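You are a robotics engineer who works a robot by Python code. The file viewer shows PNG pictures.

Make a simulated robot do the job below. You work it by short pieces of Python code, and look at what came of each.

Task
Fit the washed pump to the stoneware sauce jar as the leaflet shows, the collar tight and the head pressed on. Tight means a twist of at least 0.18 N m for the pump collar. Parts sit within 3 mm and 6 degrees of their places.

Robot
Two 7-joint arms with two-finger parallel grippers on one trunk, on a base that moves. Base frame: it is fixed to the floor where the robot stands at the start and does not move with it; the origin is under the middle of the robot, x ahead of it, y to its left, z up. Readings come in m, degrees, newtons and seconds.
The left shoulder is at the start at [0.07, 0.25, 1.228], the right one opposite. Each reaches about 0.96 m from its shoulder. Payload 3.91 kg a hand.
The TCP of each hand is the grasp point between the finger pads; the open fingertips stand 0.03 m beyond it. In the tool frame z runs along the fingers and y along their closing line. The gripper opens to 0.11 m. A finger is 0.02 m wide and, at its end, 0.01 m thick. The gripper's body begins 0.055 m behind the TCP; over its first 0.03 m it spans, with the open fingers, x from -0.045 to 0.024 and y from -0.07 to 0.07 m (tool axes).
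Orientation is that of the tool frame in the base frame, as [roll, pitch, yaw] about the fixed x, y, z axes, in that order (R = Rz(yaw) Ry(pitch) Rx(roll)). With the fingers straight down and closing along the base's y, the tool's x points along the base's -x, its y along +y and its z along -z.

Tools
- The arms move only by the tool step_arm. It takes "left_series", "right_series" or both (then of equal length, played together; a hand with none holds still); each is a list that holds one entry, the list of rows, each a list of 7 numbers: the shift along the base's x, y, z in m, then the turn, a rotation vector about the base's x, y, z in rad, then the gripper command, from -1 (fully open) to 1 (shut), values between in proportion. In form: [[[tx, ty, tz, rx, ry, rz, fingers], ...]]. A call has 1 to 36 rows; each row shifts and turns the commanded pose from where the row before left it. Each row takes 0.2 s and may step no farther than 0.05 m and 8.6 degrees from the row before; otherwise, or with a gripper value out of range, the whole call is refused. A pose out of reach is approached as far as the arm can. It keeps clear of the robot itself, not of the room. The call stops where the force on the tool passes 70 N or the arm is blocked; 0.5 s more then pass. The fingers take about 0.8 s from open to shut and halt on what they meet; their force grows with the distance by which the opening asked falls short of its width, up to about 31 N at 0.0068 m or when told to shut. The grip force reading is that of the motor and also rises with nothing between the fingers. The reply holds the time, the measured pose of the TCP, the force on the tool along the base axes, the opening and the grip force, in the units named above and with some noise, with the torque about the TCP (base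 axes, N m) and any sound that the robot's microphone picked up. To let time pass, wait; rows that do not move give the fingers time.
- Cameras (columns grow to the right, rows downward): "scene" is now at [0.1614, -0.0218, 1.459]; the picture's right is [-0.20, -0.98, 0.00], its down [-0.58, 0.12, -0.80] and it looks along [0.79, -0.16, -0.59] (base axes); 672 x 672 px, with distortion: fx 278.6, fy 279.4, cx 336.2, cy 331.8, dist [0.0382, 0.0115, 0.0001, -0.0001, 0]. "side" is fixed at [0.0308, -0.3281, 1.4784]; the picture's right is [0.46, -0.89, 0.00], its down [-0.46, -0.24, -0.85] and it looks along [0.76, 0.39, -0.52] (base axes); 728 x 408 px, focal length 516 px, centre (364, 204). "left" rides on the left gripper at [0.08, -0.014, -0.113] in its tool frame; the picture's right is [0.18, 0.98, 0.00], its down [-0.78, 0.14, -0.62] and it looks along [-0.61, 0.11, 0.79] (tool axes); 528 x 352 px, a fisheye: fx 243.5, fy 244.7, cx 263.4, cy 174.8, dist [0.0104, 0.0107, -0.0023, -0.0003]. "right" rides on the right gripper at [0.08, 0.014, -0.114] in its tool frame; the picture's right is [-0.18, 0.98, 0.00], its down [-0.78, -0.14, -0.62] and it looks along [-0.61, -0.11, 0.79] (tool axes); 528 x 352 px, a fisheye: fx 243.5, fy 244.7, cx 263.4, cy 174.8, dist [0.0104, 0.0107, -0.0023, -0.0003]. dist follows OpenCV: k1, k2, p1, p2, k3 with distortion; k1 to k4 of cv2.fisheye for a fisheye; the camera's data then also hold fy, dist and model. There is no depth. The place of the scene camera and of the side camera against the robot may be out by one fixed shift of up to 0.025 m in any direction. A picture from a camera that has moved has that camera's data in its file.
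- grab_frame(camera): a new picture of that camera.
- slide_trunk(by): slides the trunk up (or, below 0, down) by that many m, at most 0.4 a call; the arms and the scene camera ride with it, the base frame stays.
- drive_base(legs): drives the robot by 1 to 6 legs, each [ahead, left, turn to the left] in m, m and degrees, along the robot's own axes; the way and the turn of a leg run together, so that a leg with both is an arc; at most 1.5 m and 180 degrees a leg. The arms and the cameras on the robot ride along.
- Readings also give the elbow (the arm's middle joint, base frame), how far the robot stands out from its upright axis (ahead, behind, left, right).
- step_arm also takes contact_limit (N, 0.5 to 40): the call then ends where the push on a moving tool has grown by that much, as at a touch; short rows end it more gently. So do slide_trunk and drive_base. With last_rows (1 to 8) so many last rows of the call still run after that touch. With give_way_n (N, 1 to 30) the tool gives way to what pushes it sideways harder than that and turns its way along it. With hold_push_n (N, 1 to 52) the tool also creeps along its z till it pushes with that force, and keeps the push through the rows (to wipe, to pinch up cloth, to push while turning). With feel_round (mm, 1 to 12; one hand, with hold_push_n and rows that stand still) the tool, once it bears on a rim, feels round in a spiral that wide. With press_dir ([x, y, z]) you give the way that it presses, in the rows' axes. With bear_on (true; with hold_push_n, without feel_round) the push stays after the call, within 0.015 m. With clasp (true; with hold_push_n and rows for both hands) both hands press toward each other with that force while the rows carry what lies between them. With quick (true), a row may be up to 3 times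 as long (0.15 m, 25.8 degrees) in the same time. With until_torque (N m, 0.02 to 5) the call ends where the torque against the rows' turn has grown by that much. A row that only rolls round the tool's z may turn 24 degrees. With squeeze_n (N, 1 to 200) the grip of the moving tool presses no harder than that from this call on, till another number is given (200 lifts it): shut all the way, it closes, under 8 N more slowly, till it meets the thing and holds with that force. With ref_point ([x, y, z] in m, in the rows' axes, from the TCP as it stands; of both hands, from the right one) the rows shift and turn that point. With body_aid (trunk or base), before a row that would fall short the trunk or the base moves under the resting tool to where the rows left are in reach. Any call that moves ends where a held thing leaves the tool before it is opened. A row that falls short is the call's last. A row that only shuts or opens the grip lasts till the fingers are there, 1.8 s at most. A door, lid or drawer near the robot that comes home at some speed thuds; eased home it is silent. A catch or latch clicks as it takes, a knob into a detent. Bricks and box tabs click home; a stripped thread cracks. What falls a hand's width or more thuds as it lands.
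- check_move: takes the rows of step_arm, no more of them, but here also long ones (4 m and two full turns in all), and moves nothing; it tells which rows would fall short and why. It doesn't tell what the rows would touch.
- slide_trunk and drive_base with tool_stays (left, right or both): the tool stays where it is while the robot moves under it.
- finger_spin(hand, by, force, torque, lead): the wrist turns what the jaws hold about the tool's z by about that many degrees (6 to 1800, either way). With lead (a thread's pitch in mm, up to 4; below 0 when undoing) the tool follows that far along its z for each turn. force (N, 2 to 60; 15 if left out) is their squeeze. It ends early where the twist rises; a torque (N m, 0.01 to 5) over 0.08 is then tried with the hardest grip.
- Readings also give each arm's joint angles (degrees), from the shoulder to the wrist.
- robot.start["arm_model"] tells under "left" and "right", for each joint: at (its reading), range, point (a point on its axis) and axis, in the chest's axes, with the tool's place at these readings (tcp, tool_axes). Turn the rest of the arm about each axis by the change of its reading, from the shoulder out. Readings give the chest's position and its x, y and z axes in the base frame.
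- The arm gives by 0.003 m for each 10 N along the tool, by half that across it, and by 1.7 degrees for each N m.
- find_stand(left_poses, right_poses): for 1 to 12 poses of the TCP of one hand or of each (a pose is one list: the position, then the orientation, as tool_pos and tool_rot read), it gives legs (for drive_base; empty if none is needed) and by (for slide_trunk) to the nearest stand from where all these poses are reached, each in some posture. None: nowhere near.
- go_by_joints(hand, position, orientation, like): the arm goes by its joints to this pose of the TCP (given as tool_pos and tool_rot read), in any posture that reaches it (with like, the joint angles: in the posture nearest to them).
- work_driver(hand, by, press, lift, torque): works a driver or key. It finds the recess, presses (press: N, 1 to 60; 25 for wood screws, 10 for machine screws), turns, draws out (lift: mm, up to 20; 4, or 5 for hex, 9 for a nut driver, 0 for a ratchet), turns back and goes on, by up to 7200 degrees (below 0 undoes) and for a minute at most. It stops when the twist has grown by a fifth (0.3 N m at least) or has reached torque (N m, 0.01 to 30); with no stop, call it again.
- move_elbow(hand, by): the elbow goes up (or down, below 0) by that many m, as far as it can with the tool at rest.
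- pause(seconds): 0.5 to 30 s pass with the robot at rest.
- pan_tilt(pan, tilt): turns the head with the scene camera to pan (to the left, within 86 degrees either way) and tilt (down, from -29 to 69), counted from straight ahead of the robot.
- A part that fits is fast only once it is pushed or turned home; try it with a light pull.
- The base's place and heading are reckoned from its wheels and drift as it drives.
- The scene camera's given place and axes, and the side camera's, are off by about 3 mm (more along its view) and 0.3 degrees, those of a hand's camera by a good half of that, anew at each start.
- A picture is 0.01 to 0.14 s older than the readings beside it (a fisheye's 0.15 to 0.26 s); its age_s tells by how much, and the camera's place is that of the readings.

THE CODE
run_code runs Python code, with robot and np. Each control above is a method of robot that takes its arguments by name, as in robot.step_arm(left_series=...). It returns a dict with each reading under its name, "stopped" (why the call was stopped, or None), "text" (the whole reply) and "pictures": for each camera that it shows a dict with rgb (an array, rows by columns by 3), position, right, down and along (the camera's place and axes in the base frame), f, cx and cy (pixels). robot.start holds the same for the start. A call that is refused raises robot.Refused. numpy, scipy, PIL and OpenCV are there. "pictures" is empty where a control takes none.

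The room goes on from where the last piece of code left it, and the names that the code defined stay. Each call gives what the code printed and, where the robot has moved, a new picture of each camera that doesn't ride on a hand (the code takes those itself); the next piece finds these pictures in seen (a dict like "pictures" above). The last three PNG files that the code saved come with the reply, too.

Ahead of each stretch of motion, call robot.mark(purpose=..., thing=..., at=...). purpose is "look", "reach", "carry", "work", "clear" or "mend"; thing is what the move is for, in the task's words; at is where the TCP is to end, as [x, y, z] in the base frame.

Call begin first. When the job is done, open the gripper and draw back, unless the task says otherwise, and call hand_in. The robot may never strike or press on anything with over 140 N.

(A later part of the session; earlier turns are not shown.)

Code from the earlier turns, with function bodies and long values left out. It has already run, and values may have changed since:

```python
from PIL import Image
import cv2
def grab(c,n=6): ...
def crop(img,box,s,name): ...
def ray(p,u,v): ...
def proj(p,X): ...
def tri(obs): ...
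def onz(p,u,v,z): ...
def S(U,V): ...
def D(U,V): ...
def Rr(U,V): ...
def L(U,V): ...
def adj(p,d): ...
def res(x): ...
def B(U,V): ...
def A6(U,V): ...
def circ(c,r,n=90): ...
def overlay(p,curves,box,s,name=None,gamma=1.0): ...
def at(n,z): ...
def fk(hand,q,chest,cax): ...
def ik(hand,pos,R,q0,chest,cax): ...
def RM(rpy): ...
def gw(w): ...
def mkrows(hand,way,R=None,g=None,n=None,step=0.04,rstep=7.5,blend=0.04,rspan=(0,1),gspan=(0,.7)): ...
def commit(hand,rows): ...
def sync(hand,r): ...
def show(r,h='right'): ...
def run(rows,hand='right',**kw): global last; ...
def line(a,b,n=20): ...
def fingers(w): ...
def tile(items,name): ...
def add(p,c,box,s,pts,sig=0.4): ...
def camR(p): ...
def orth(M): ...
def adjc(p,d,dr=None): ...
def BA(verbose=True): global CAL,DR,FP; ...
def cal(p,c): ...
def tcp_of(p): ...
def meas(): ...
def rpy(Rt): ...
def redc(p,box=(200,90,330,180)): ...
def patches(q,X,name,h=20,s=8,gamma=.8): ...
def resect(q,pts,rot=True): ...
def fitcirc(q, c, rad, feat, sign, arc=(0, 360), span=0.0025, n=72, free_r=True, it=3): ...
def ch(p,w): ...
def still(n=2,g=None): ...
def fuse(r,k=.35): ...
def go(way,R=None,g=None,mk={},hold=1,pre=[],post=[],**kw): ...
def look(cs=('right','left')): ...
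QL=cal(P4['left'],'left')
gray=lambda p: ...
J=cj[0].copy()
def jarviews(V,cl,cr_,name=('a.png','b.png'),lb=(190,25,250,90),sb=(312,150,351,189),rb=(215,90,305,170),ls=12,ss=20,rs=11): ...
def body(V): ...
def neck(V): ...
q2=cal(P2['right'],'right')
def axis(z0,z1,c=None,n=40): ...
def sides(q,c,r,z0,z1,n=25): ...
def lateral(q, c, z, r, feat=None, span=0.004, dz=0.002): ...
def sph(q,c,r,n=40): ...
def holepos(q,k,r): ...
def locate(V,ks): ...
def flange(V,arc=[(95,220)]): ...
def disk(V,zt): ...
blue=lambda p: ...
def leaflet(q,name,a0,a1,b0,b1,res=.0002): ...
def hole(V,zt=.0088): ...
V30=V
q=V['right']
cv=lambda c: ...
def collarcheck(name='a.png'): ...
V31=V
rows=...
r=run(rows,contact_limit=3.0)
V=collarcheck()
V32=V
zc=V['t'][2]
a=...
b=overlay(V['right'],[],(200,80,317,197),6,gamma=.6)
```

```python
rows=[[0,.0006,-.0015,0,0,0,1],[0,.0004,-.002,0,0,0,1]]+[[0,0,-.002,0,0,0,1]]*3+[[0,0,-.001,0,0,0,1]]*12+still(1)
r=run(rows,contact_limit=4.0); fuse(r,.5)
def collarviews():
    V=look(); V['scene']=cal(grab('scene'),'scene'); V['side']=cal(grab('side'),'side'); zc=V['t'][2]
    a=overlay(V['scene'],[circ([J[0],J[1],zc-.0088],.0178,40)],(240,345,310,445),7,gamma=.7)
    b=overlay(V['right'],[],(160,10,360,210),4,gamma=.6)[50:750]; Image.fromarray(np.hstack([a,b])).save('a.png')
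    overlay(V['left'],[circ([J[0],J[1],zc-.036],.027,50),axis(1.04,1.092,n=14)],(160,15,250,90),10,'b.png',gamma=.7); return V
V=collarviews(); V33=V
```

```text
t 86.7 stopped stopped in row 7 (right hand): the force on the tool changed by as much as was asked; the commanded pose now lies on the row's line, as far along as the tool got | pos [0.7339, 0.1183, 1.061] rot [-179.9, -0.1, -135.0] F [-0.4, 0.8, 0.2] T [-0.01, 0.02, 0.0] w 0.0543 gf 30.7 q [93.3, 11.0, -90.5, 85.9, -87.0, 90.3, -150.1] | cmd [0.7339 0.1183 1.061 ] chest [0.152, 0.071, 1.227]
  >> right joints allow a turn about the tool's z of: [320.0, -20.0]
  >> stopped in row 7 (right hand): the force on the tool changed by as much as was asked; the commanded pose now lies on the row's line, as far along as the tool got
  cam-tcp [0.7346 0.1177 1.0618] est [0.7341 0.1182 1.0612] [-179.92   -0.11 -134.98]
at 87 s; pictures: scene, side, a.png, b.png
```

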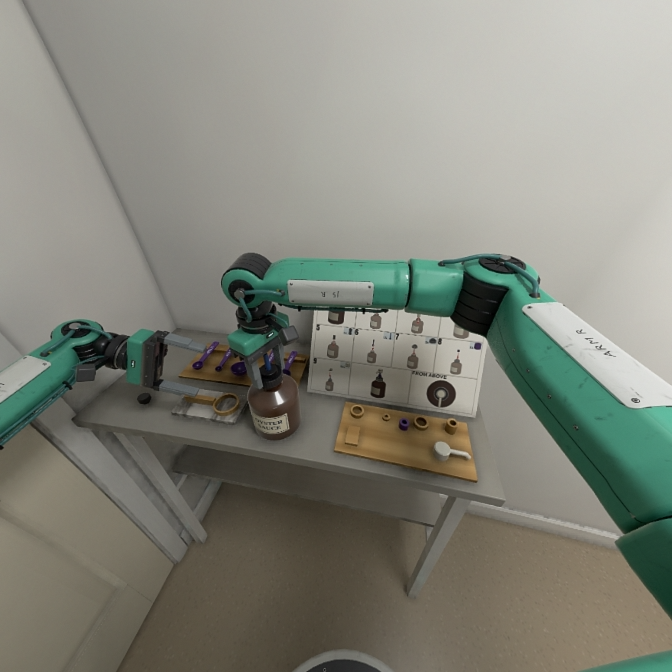

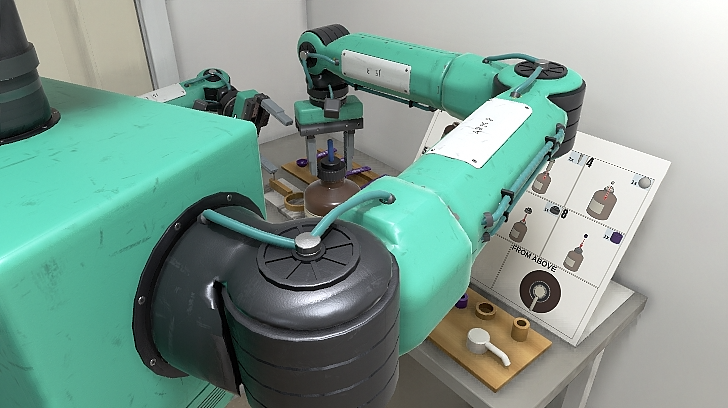

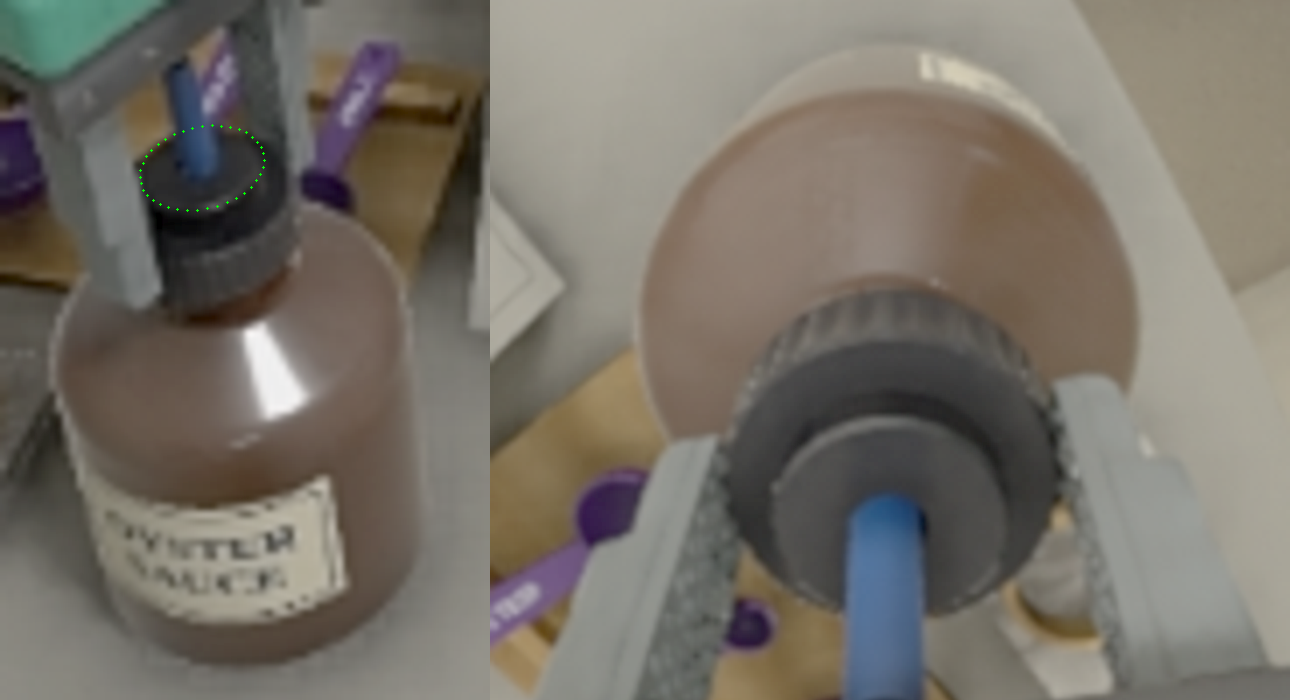

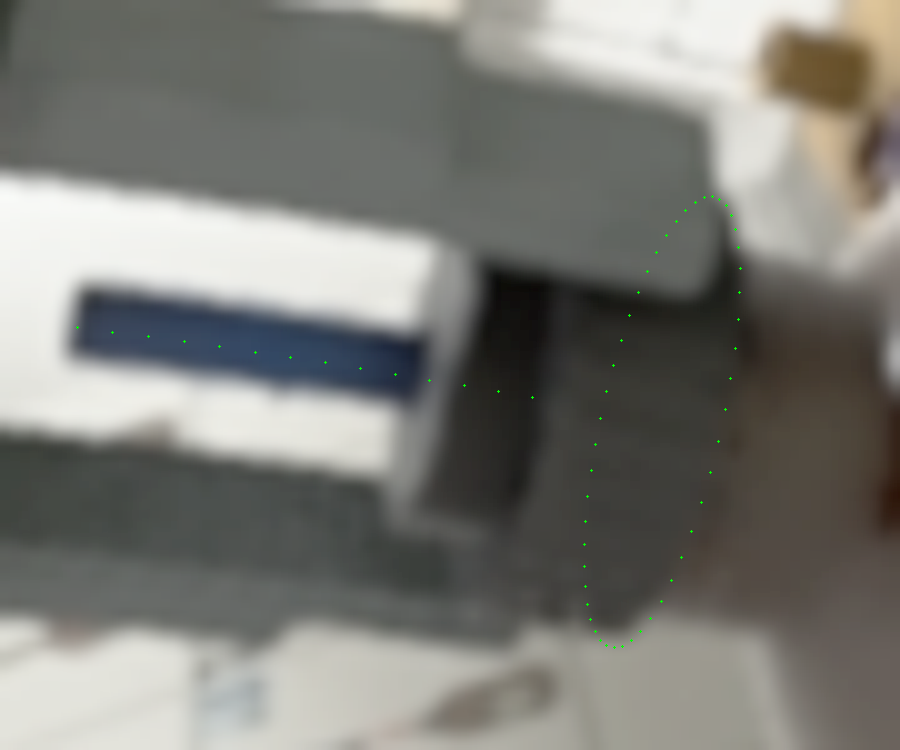

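```python
def jarlat(V):
    q=V['right']; t=V['t']; f=(ch(q,[1,0,0])+3)/(ch(q,[0,1,0])+3)
    return [lateral(q,t[:2],z,.055,feat=f,span=.004,dz=.002) for z in (.97,.975,.98)]
for W in (V30,V31,V32,V33): print(jarlat(W))
for W in (V32,V33):
    zc=W['t'][2]; qq=W['scene']; print('scene boss',fitcirc(qq,[J[0],J[1],zc-.0088],.0176,gray(qq),-1,arc=[(120,330)],span=.003))
    qq=W['side']; print('side boss',fitcirc(qq,[J[0],J[1],zc-.0088],.0176,gray(qq),-1,arc=[(110,320)],span=.003))
    print([lateral(W['left'],J,z,.0047,feat=ch(W['left'],[1,0,0]),dz=.003,span=.004)[:2] for z in (1.07,1.085)])
overlay(V['side'],[circ([J[0],J[1],zc-.0088],.0178,40),circ([J[0],J[1],zc-.036],.027,40)],(305,135,360,195),14,'a.png',gamma=.7);
```

```text
[(np.float64(-0.27), np.float64(110.8), array([-0.54,  0.84])), (np.float64(-0.26), np.float64(108.6), array([-0.54,  0.84])), (np.float64(-0.34), np.float64(106.3), array([-0.54,  0.84]))]
[(np.float64(0.62), np.float64(110.4), array([-0.54,  0.84])), (np.float64(0.56), np.float64(108.1), array([-0.54,  0.84])), (np.float64(0.45), np.float64(106.4), array([-0.54,  0.84]))]
[(np.float64(0.72), np.float64(111.3), array([-0.54,  0.84])), (np.float64(0.5), np.float64(109.0), array([-0.54,  0.84])), (np.float64(0.57), np.float64(107.1), array([-0.54,  0.84]))]
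[(np.float64(-2.02), np.float64(111.4), array([-0.54,  0.84])), (np.float64(-1.94), np.float64(109.1), array([-0.54,  0.84])), (np.float64(-1.71), np.float64(107.0), array([-0.54,  0.84]))]
scene boss (array([0.7328, 0.1132, 1.0614]), np.float64(0.01728), 0.00028)
side boss (array([0.7328, 0.1137, 1.0614]), np.float64(0.01828), 0.00039)
[(np.float64(-0.33), np.float64(8.7)), (np.float64(-0.3), np.float64(8.7))]
scene boss (array([0.7323, 0.116 , 1.0524]), np.float64(0.01665), 0.00039)
side boss (array([0.7346, 0.1167, 1.0524]), np.float64(0.01901), 0.00048)
[(np.float64(-0.64), np.float64(8.8)), (np.float64(-0.68), np.float64(8.8))]
at 87 s; pictures: a.png
```

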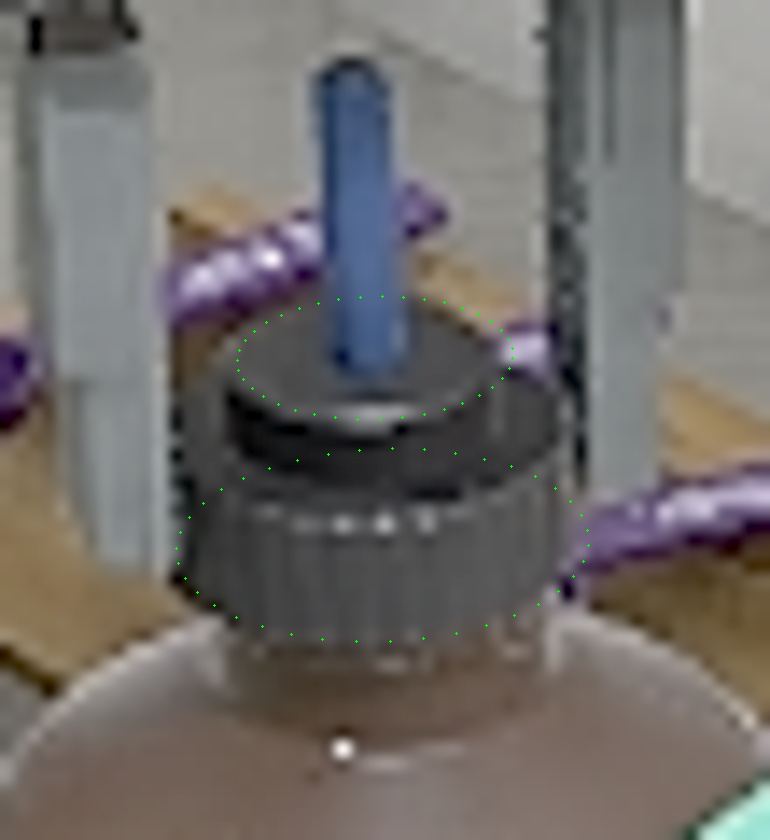

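```python
rows=[[.00025,-.0003,-.0002,0,0,0,1]]*4+[[0,0,-.0009,0,0,0,1]]*11+still(1)
r=run(rows,contact_limit=6.0); fuse(r,.5)
V=collarviews(); V34=V; print(jarlat(V))
```

```text
t 89.7 stopped stopped in row 12 (right hand): the force on the tool changed by as much as was asked; the commanded pose now lies on the row's line, as far along as the tool got | pos [0.7367, 0.1158, 1.0572] rot [180.0, -0.1, -135.0] F [1.9, 2.1, 0.8] T [0.06, 0.02, 0.01] w 0.0543 gf 31.2 q [93.0, 11.2, -90.6, 85.9, -87.3, 90.0, -150.4] | cmd [0.7367 0.1158 1.0572] chest [0.1523, 0.0714, 1.227]
  >> right joints allow a turn about the tool's z of: [320.0, -20.0]
  >> stopped in row 12 (right hand): the force on the tool changed by as much as was asked; the commanded pose now lies on the row's line, as far along as the tool got
  cam-tcp [0.7355 0.1167 1.0566] est [0.7364 0.116  1.0571] [ 179.99   -0.07 -134.98]
[(np.float64(-0.13), np.float64(112.0), array([-0.55,  0.84])), (np.float64(-0.11), np.float64(109.2), array([-0.55,  0.84])), (np.float64(-1.09), np.float64(108.5), array([-0.55,  0.84]))]
at 90 s; pictures: scene, side, a.png, b.png
```

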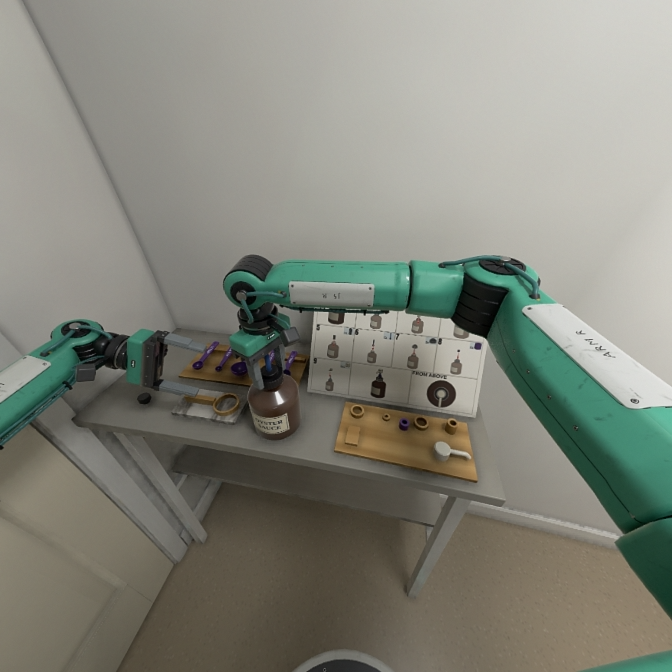

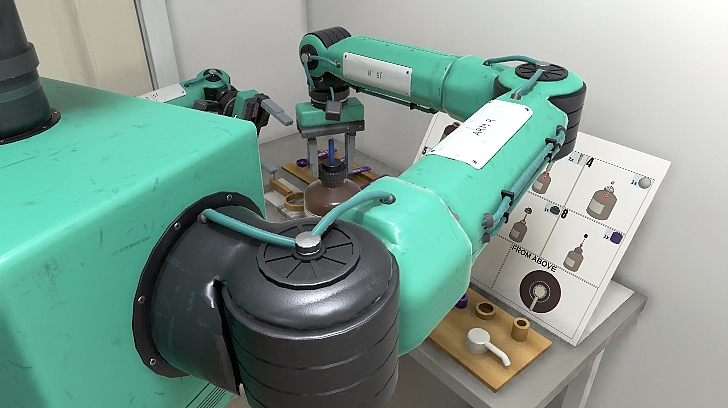

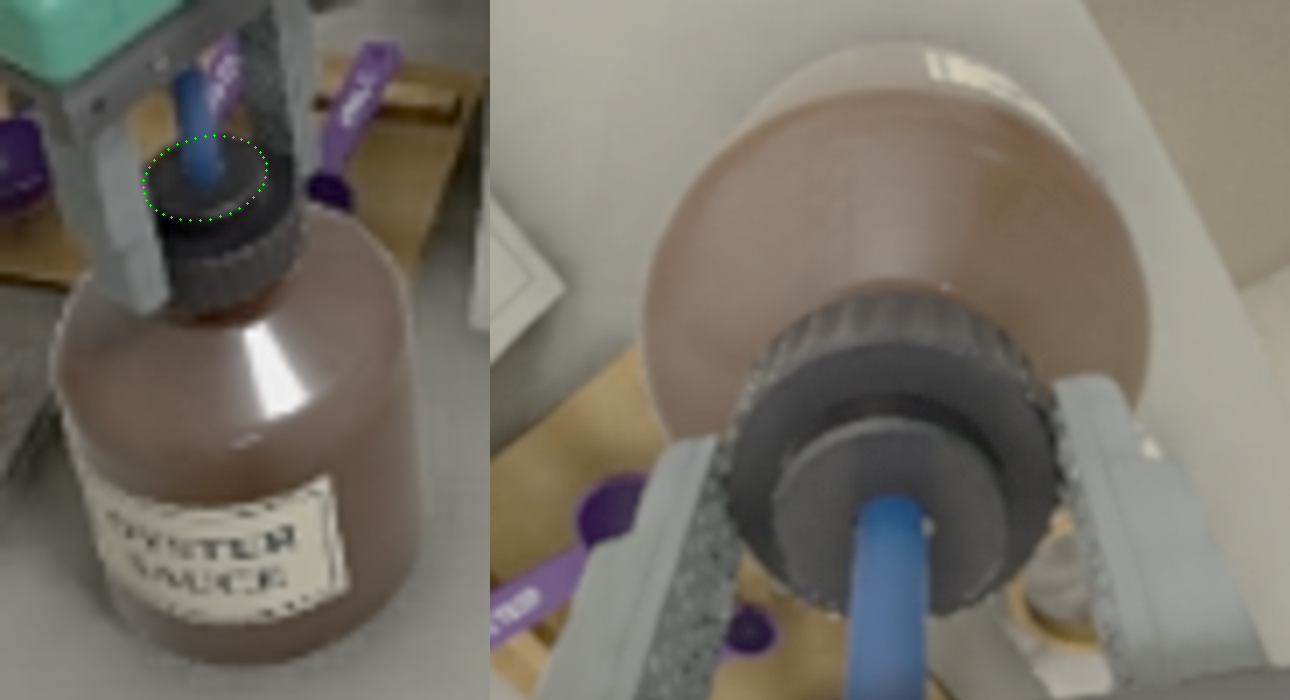

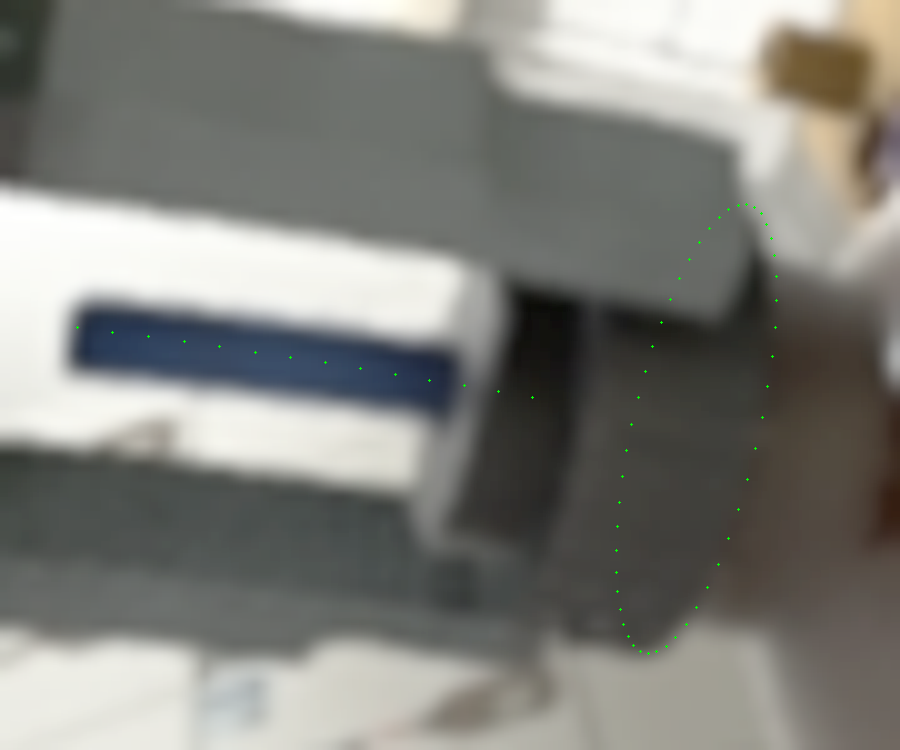

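```python
def cylang(q,u,v,c=None,r=.0553):
    c=J if c is None else c; o,dd=ray(q,u,v); a=dd[:2]@dd[:2]; w=o[:2]-c[:2]; b=w@dd[:2]; t=(-b-np.sqrt(b*b-a*(w@w-r*r)))/a; X=o+t*dd
    return round(float(np.degrees(np.arctan2(X[1]-c[1],X[0]-c[0]))%360),1),round(float(X[2]),4)
print('label left edge',cylang(QL,60+945/4-.5,203/4-.5),cylang(QL,60+1102/4-.5,255/4-.5))
print('label right edge',cylang(q2,1050/2.5-.5,177/2.5-.5),cylang(q2,1149/2.5-.5,235/2.5-.5),cylang(V['scene'],240+330/7-.5,345+475/7-.5),cylang(V['scene'],240+349/7-.5,345+585/7-.5))
def unwrap(q,a0,a1):
    A,Z=np.meshgrid(np.radians(np.arange(a0,a1,.25)),np.arange(.95,.90,-.0005)); X=np.stack([J[0]+.0553*np.cos(A),J[1]+.0553*np.sin(A),Z],-1)
    uv=proj(q,X.reshape(-1,3)).reshape(*A.shape,2).astype(np.float32); return cv2.remap(q['rgb'],uv[...,0],uv[...,1],cv2.INTER_CUBIC)
def labeledges(V):
    out=[]
    for q,a0,a1,sg in ((V['left'],60,135,1),(V['scene'],165,235,-1)):
        g=sg*np.gradient(unwrap(q,a0,a1)[20:80,:,1].mean(0)); g=np.convolve(g,np.ones(9),'same'); out.append(a0+.25*g.argmax())
    print('label edges',out,'centre',np.mean(out)); return out
labeledges(V)
robot.mark(purpose='work',thing='pump collar',at=[J[0],J[1],1.051])
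def turn(degs,g=1.0): return [[0,0,0,0,0,-float(np.radians(a)),g] for a in degs]
r=run(still(1)+turn([8,14,18,18,18,18,18,12]),hold_push_n=5,until_torque=0.14); fuse(r,.5)
V=collarviews(); V35=V; labeledges(V)
```

```text
label left edge (116.0, 0.9658) (117.5, 0.9095)
label right edge (208.4, 0.912) (208.3, 0.9662) (207.6, 0.9665) (208.1, 0.9116)
label edges [np.float64(116.0), np.float64(207.75)] centre 161.875
t 91.9 stopped None | pos [0.7358, 0.1173, 1.0566] rot [179.9, 0.0, 101.3] F [1.0, 3.6, 4.0] T [0.02, 0.05, 0.06] w 0.0543 gf 30.5 q [93.7, 11.2, -91.7, 85.8, -86.6, 89.0, -26.5] | cmd [0.7358 0.1173 1.0566] chest [0.1518, 0.0714, 1.227]
  >> right joints allow a turn about the tool's z of: [200.0, -140.0]
  cam-tcp [0.7361 0.1152 1.0557] est [0.7359 0.1168 1.0564] [179.92  -0.02 101.27]
label edges [np.float64(115.5), np.float64(207.75)] centre 161.625
at 92 s; pictures: scene, side, a.png, b.png
```

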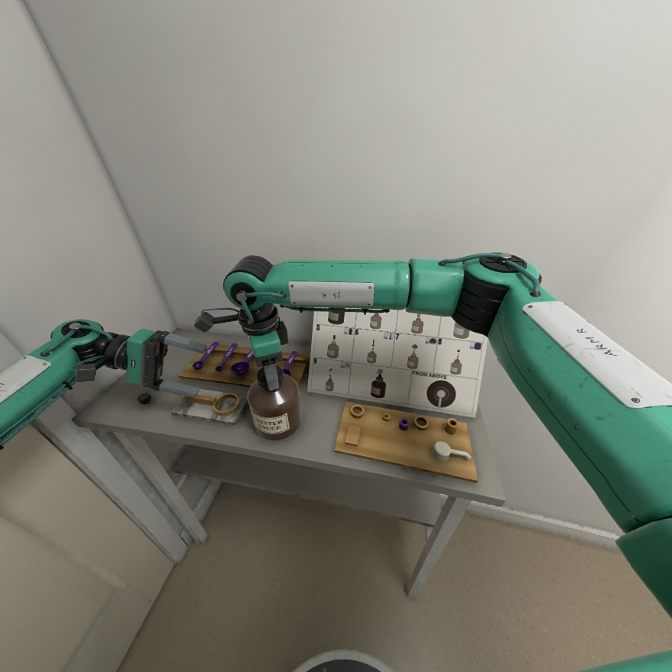

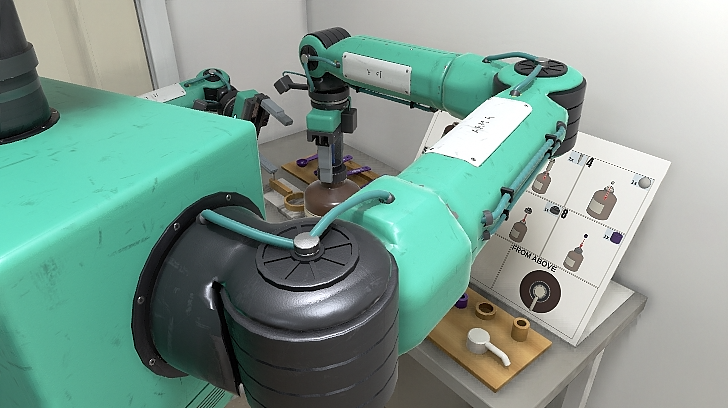

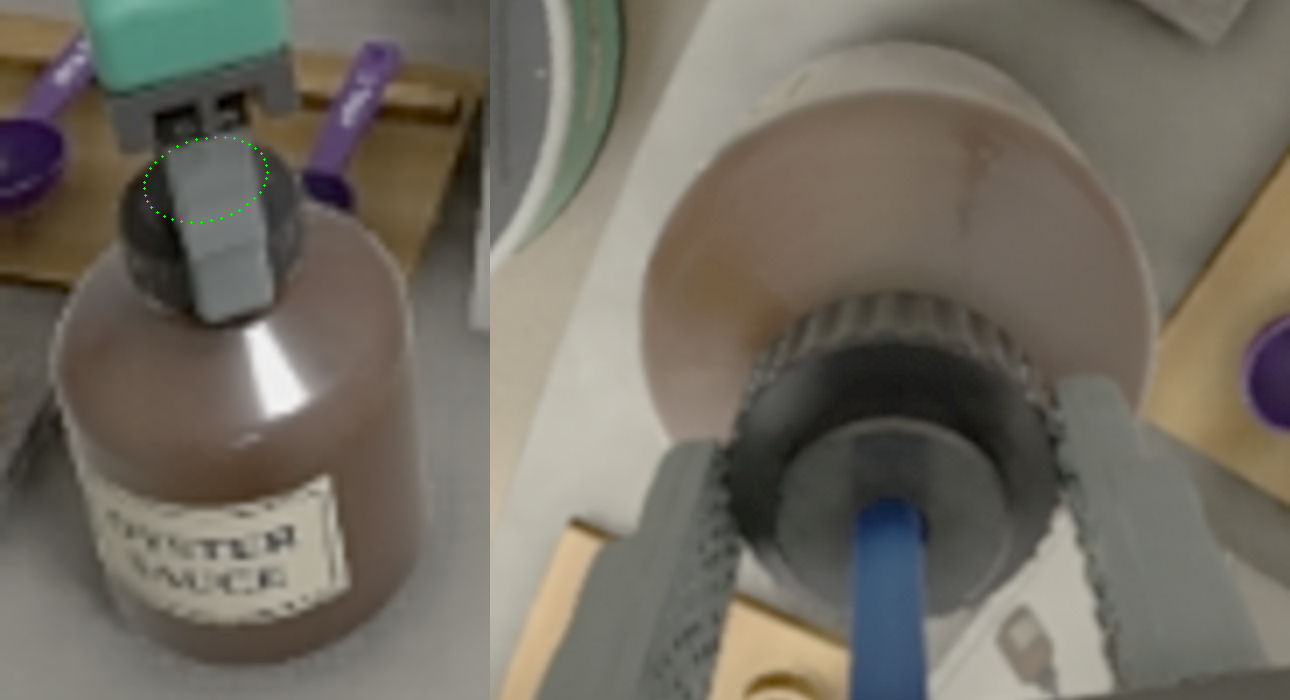

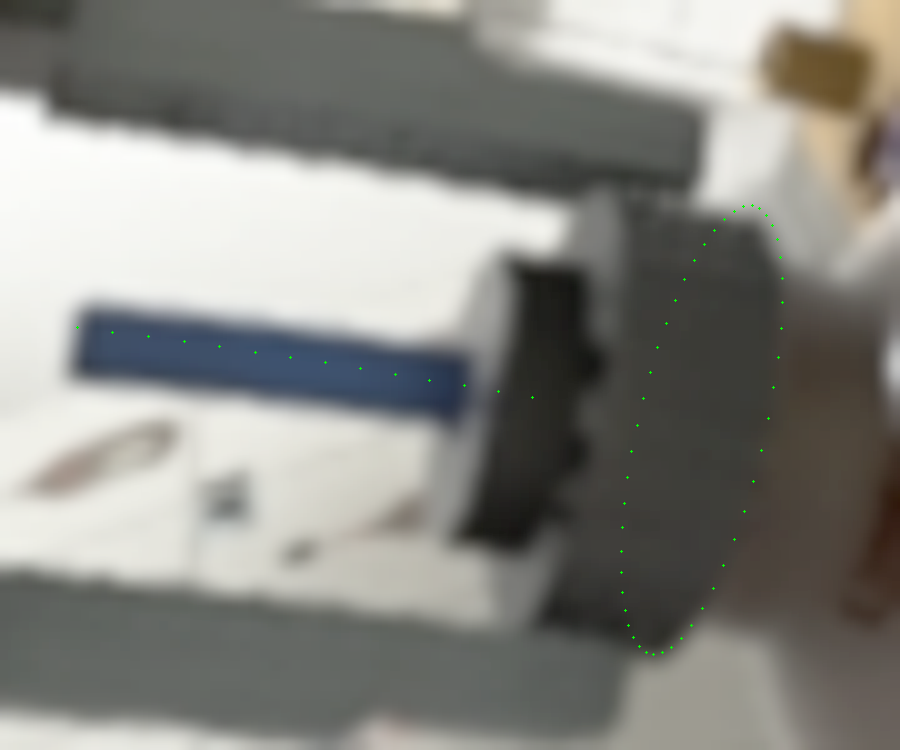

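```python
rows=turn([10,18,20,20,20,20,20,20,18,14,8]); rows[0][1]=.0002; rows[1][1]=.0002
r=run(rows,hold_push_n=5,until_torque=0.14); fuse(r,.5)
V=collarviews(); V36=V; labeledges(V)
```

```text
t 94.5 stopped None | pos [0.7356, 0.1147, 1.0554] rot [-180.0, 0.0, -86.9] F [-0.5, 3.0, 4.1] T [0.06, 0.05, 0.04] w 0.0543 gf 31.7 q [95.8, 11.1, -94.9, 85.7, -84.2, 86.5, 161.3] | cmd [0.7356 0.1147 1.0554] chest [0.1517, 0.0714, 1.227]
  >> right joints allow a turn about the tool's z of: [10.0, -330.0]
  cam-tcp [0.7356 0.1164 1.0541] est [0.7356 0.1151 1.0551] [180.     0.02 -86.91]
label edges [np.float64(115.5), np.float64(207.75)] centre 161.625
at 94 s; pictures: scene, side, a.png, b.png
```

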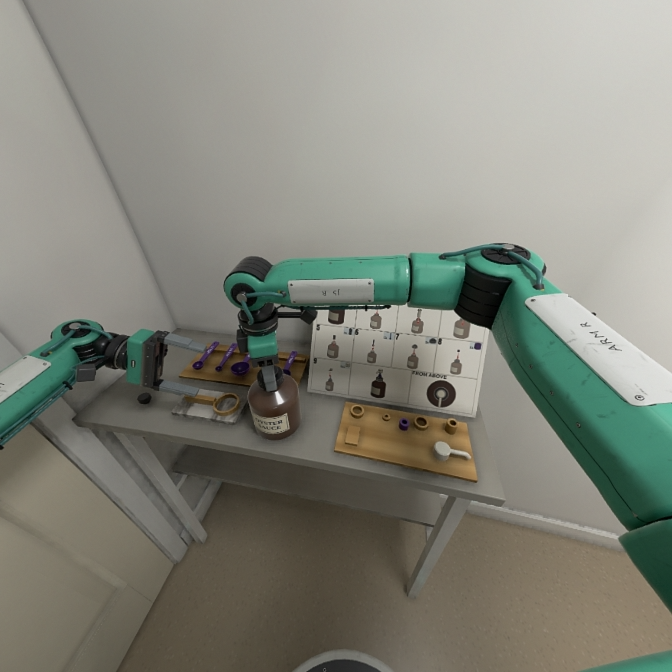

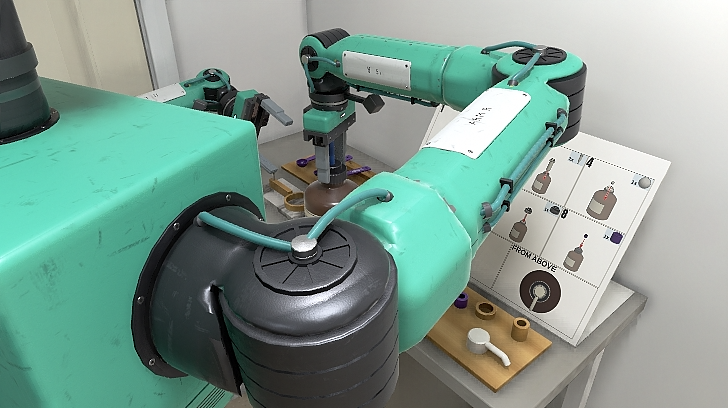

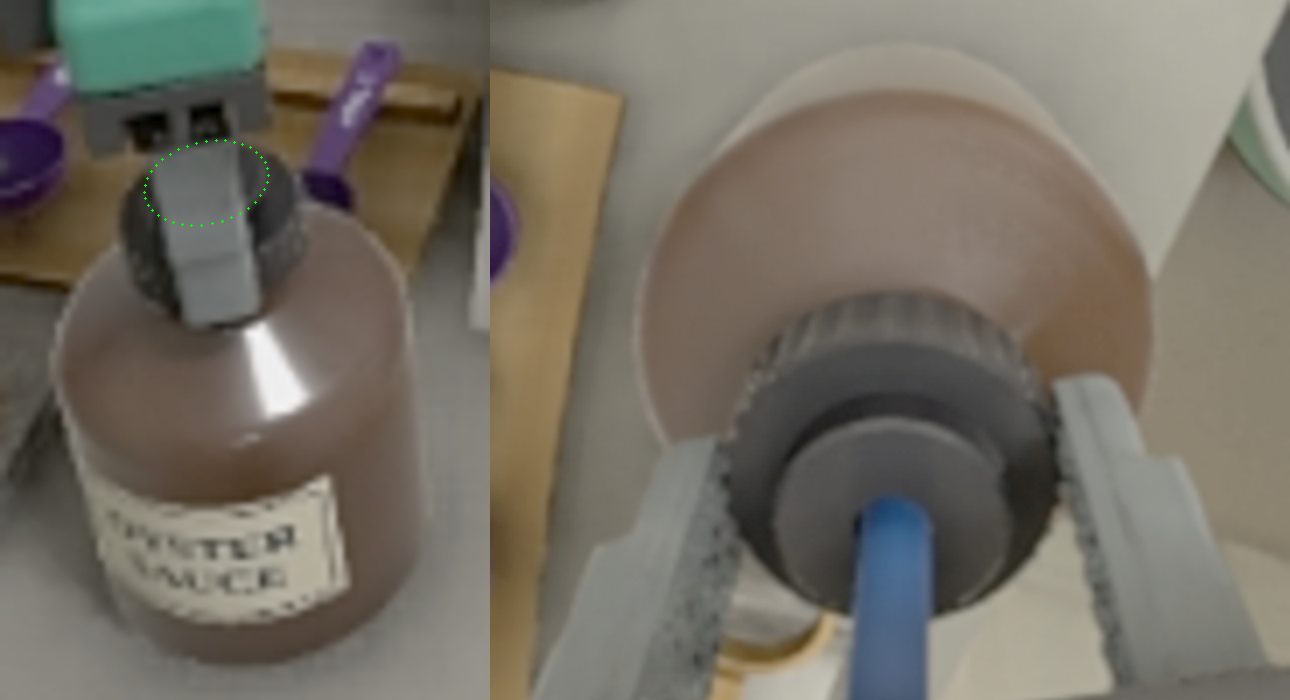

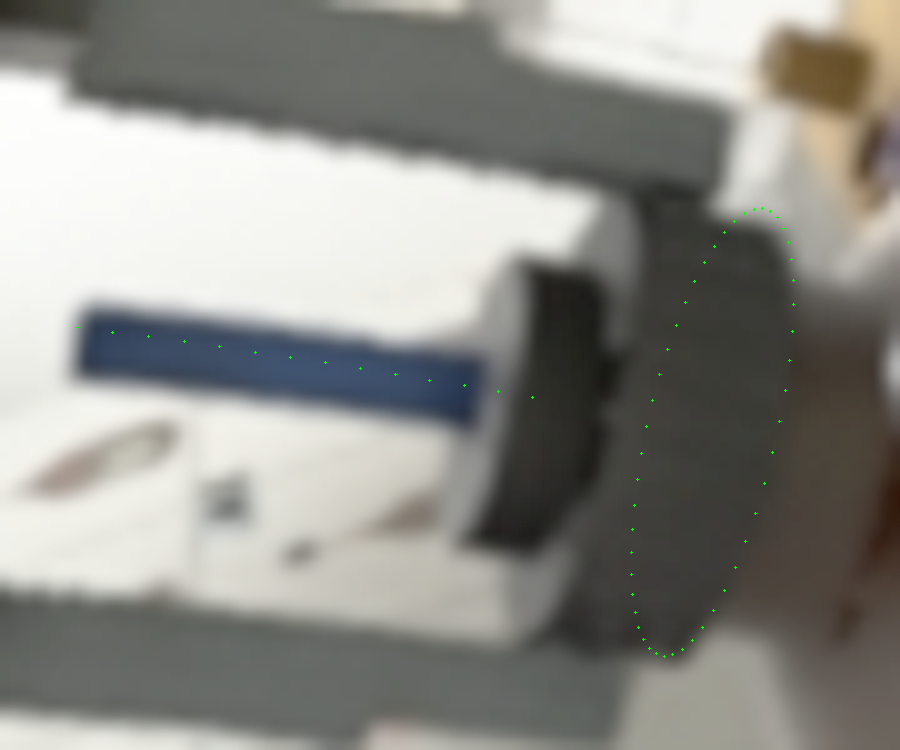

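```python
go_=gw(.068)
rows=still(2,go_)+turn([-12,-21]+[-23.5]*11+[-14,-6],go_); rows[3][1]=.0005
r=run(rows+still(2,1.0)); fuse(r)
r=run(turn([8,14,16,16,16,16,16,16,16,12]),hold_push_n=6,until_torque=0.13); fuse(r,.5)
V=collarviews(); V37=V; labeledges(V)
```

```text
t 99.6 stopped None | pos [0.7355, 0.115, 1.0518] rot [180.0, -0.2, -135.3] F [-0.7, -1.5, 0.4] T [0.09, -0.04, 0.04] w 0.0539 gf 31.0 q [91.3, 11.0, -89.2, 85.5, -88.9, 91.2, -150.1] | cmd [0.7356 0.1156 1.0551] chest [0.1521, 0.0708, 1.227]
  >> right joints allow a turn about the tool's z of: [320.0, -20.0]
  cam-tcp [0.7359 0.117  1.0534] est [0.7356 0.1158 1.0542] [-180.     -0.07 -135.39]
t 102.1 stopped None | pos [0.7358, 0.1162, 1.051] rot [179.9, 0.0, 78.5] F [-0.9, -1.2, 4.8] T [0.06, -0.05, 0.07] w 0.0539 gf 31.2 q [91.4, 11.1, -89.4, 85.8, -89.0, 90.7, -3.8] | cmd [0.7358 0.1162 1.051 ] chest [0.1517, 0.0707, 1.227]
  >> right joints allow a turn about the tool's z of: [180.0, -160.0]
  cam-tcp [0.736  0.1161 1.0521] est [0.7359 0.1162 1.0513] [179.9   -0.06  78.49]
label edges [np.float64(115.5), np.float64(207.5)] centre 161.5
at 102 s; pictures: scene, side, a.png, b.png
```

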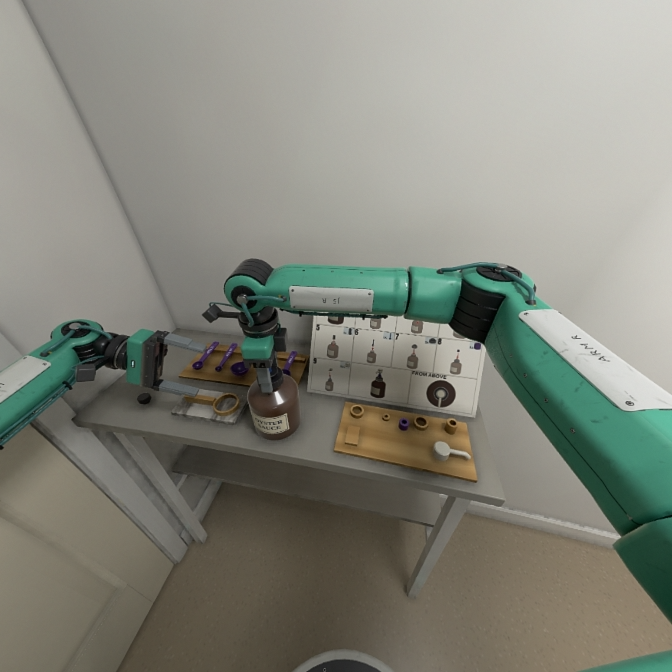

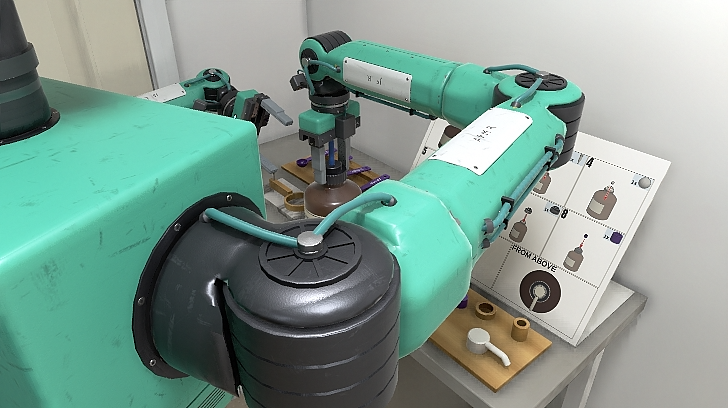

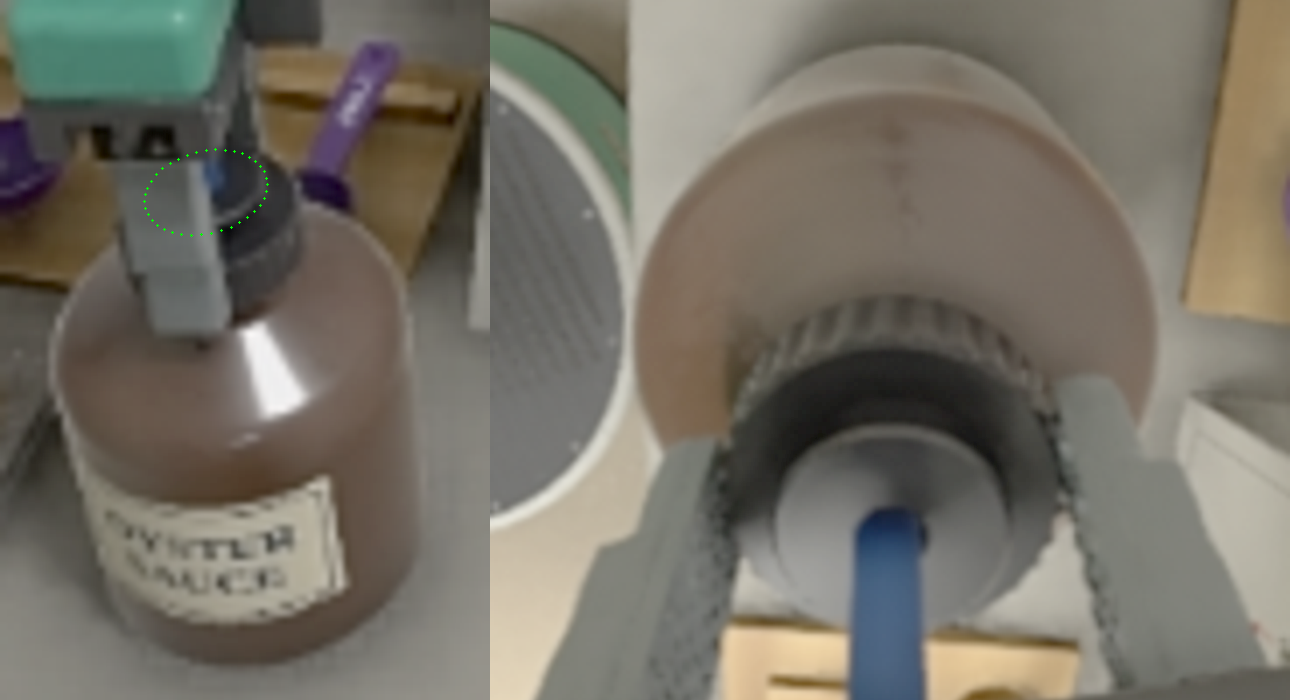

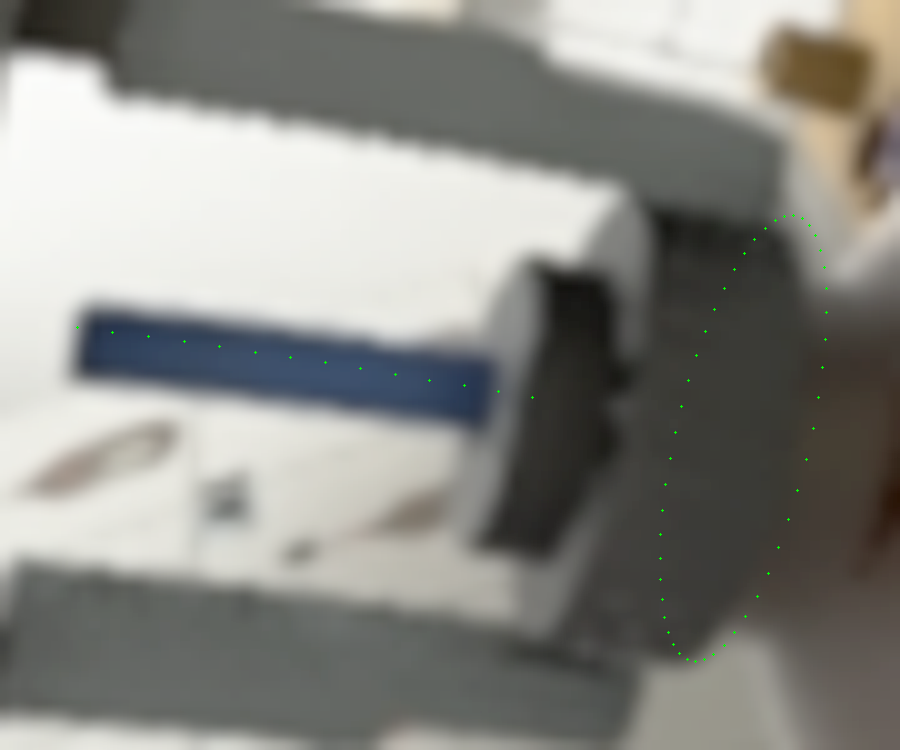

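```python
r=run(turn([8]+[13]*12+[6]),hold_push_n=8,until_torque=0.12); fuse(r,.5)
V=collarviews(); V38=V; labeledges(V)
```

```text
t 105.4 stopped None | pos [0.7357, 0.1152, 1.0507] rot [179.9, -0.1, -91.4] F [-1.3, -1.6, 7.7] T [0.03, 0.0, 0.02] w 0.0539 gf 30.9 q [91.4, 10.9, -89.8, 85.4, -88.8, 90.7, 166.0] | cmd [0.7357 0.1152 1.0507] chest [0.1522, 0.0728, 1.2273]
  >> right joints allow a turn about the tool's z of: [0.0, -330.0]
  cam-tcp [0.7358 0.1173 1.05  ] est [0.7357 0.1157 1.0505] [179.89  -0.11 -91.39]
label edges [np.float64(115.5), np.float64(207.5)] centre 161.5
at 105 s; pictures: scene, side, a.png, b.png
```

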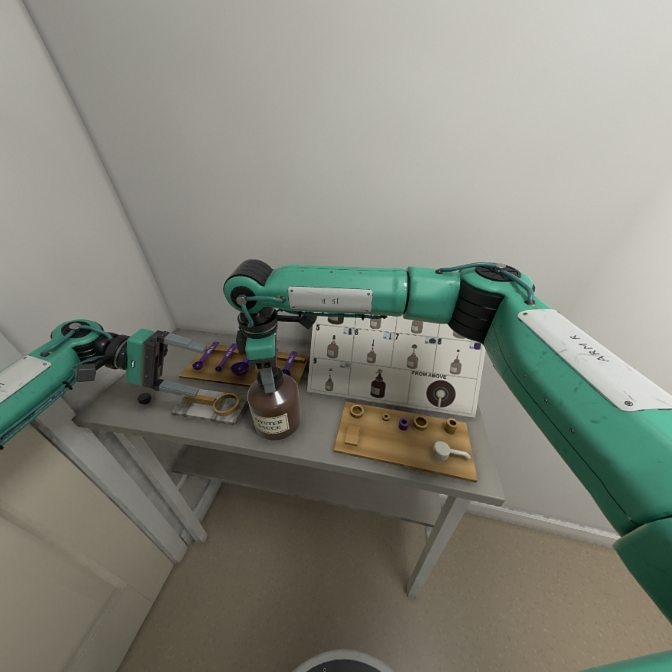

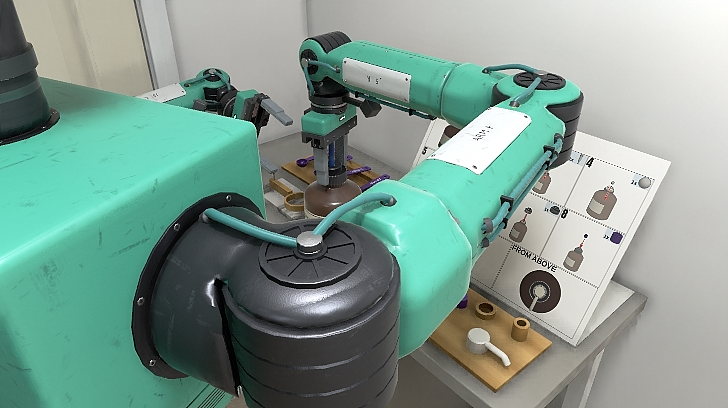

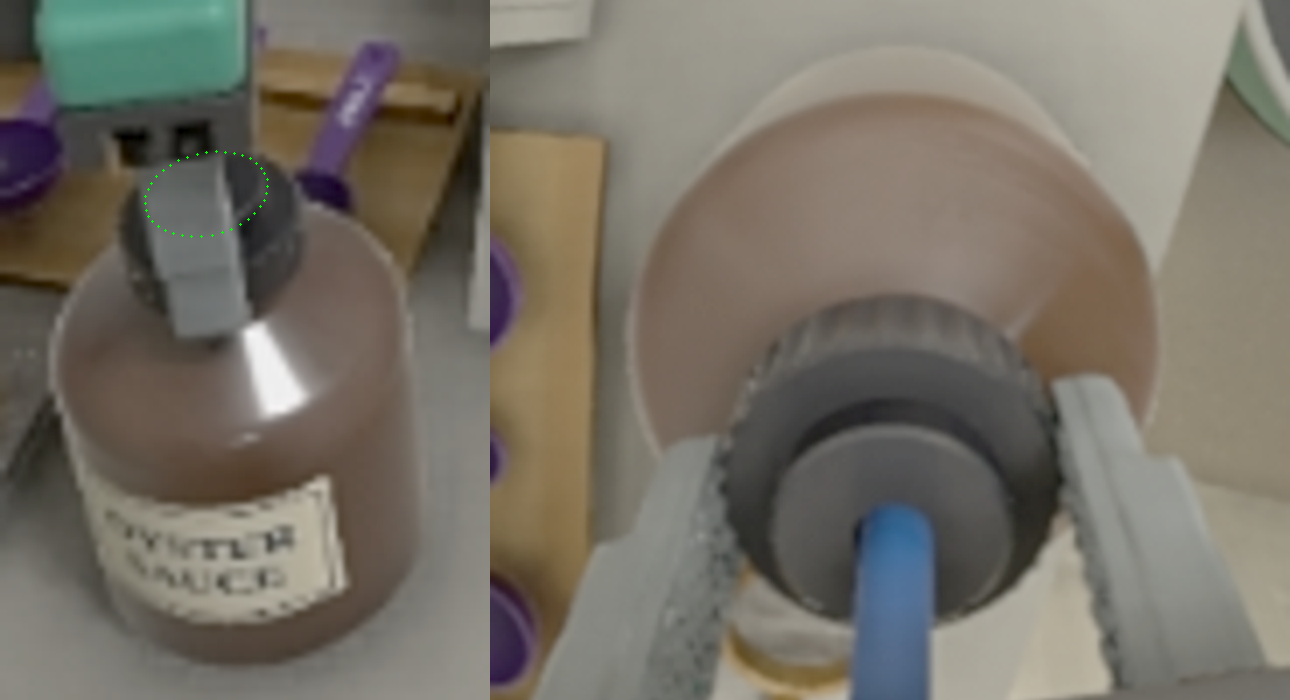

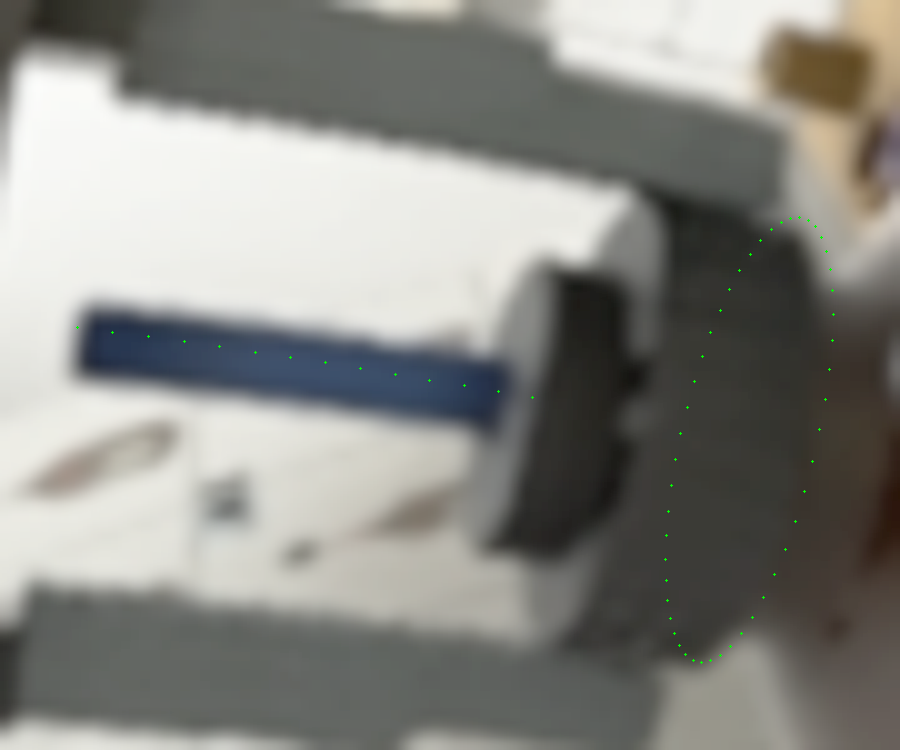

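```python
rows=still(2,go_)+turn([-12,-21]+[-23.5]*11+[-16,-7],go_); rows[0][2]=.002; rows[3][2]=.001
r=run(rows+still(2,1.0)); fuse(r,.8)
r=run(turn([6]+[11]*22),hold_push_n=12,until_torque=0.13); fuse(r,.5)
V=collarviews(); V39=V; labeledges(V)
```

```text
t 109.9 stopped None | pos [0.7357, 0.1146, 1.0481] rot [179.8, -0.2, -136.8] F [0.5, -1.1, 0.2] T [-0.22, 0.0, -0.04] w 0.054 gf 31.1 q [90.2, 11.1, -88.3, 85.6, -89.9, 91.7, -148.5] | cmd [0.7357 0.1157 1.0535] chest [0.1532, 0.0715, 1.2271]
  >> right joints allow a turn about the tool's z of: [320.0, -20.0]
  cam-tcp [0.7358 0.1165 1.048 ] est [0.7357 0.1156 1.0491] [ 179.83   -0.17 -136.85]
t 112.6 stopped stopped in row 11 (right hand): the torque grew by the amount asked; the commanded pose is now the measured one | pos [0.7367, 0.1173, 1.0484] rot [180.0, -0.1, 123.3] F [0.1, 1.2, -0.6] T [-0.05, -0.05, -0.21] w 0.0538 gf 29.4 q [89.8, 11.1, -87.9, 85.6, -90.6, 91.8, -48.6] | cmd [0.7367 0.1173 1.0484] chest [0.1535, 0.0717, 1.2269]
  >> right joints allow a turn about the tool's z of: [220.0, -120.0]
  >> stopped in row 11 (right hand): the torque grew by the amount asked; the commanded pose is now the measured one
  cam-tcp [0.7372 0.117  1.0483] est [0.7368 0.1172 1.0484] [179.98  -0.11 123.31]
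label edges [np.float64(119.5), np.float64(216.25)] centre 167.875
at 113 s; pictures: scene, side, a.png, b.png
```

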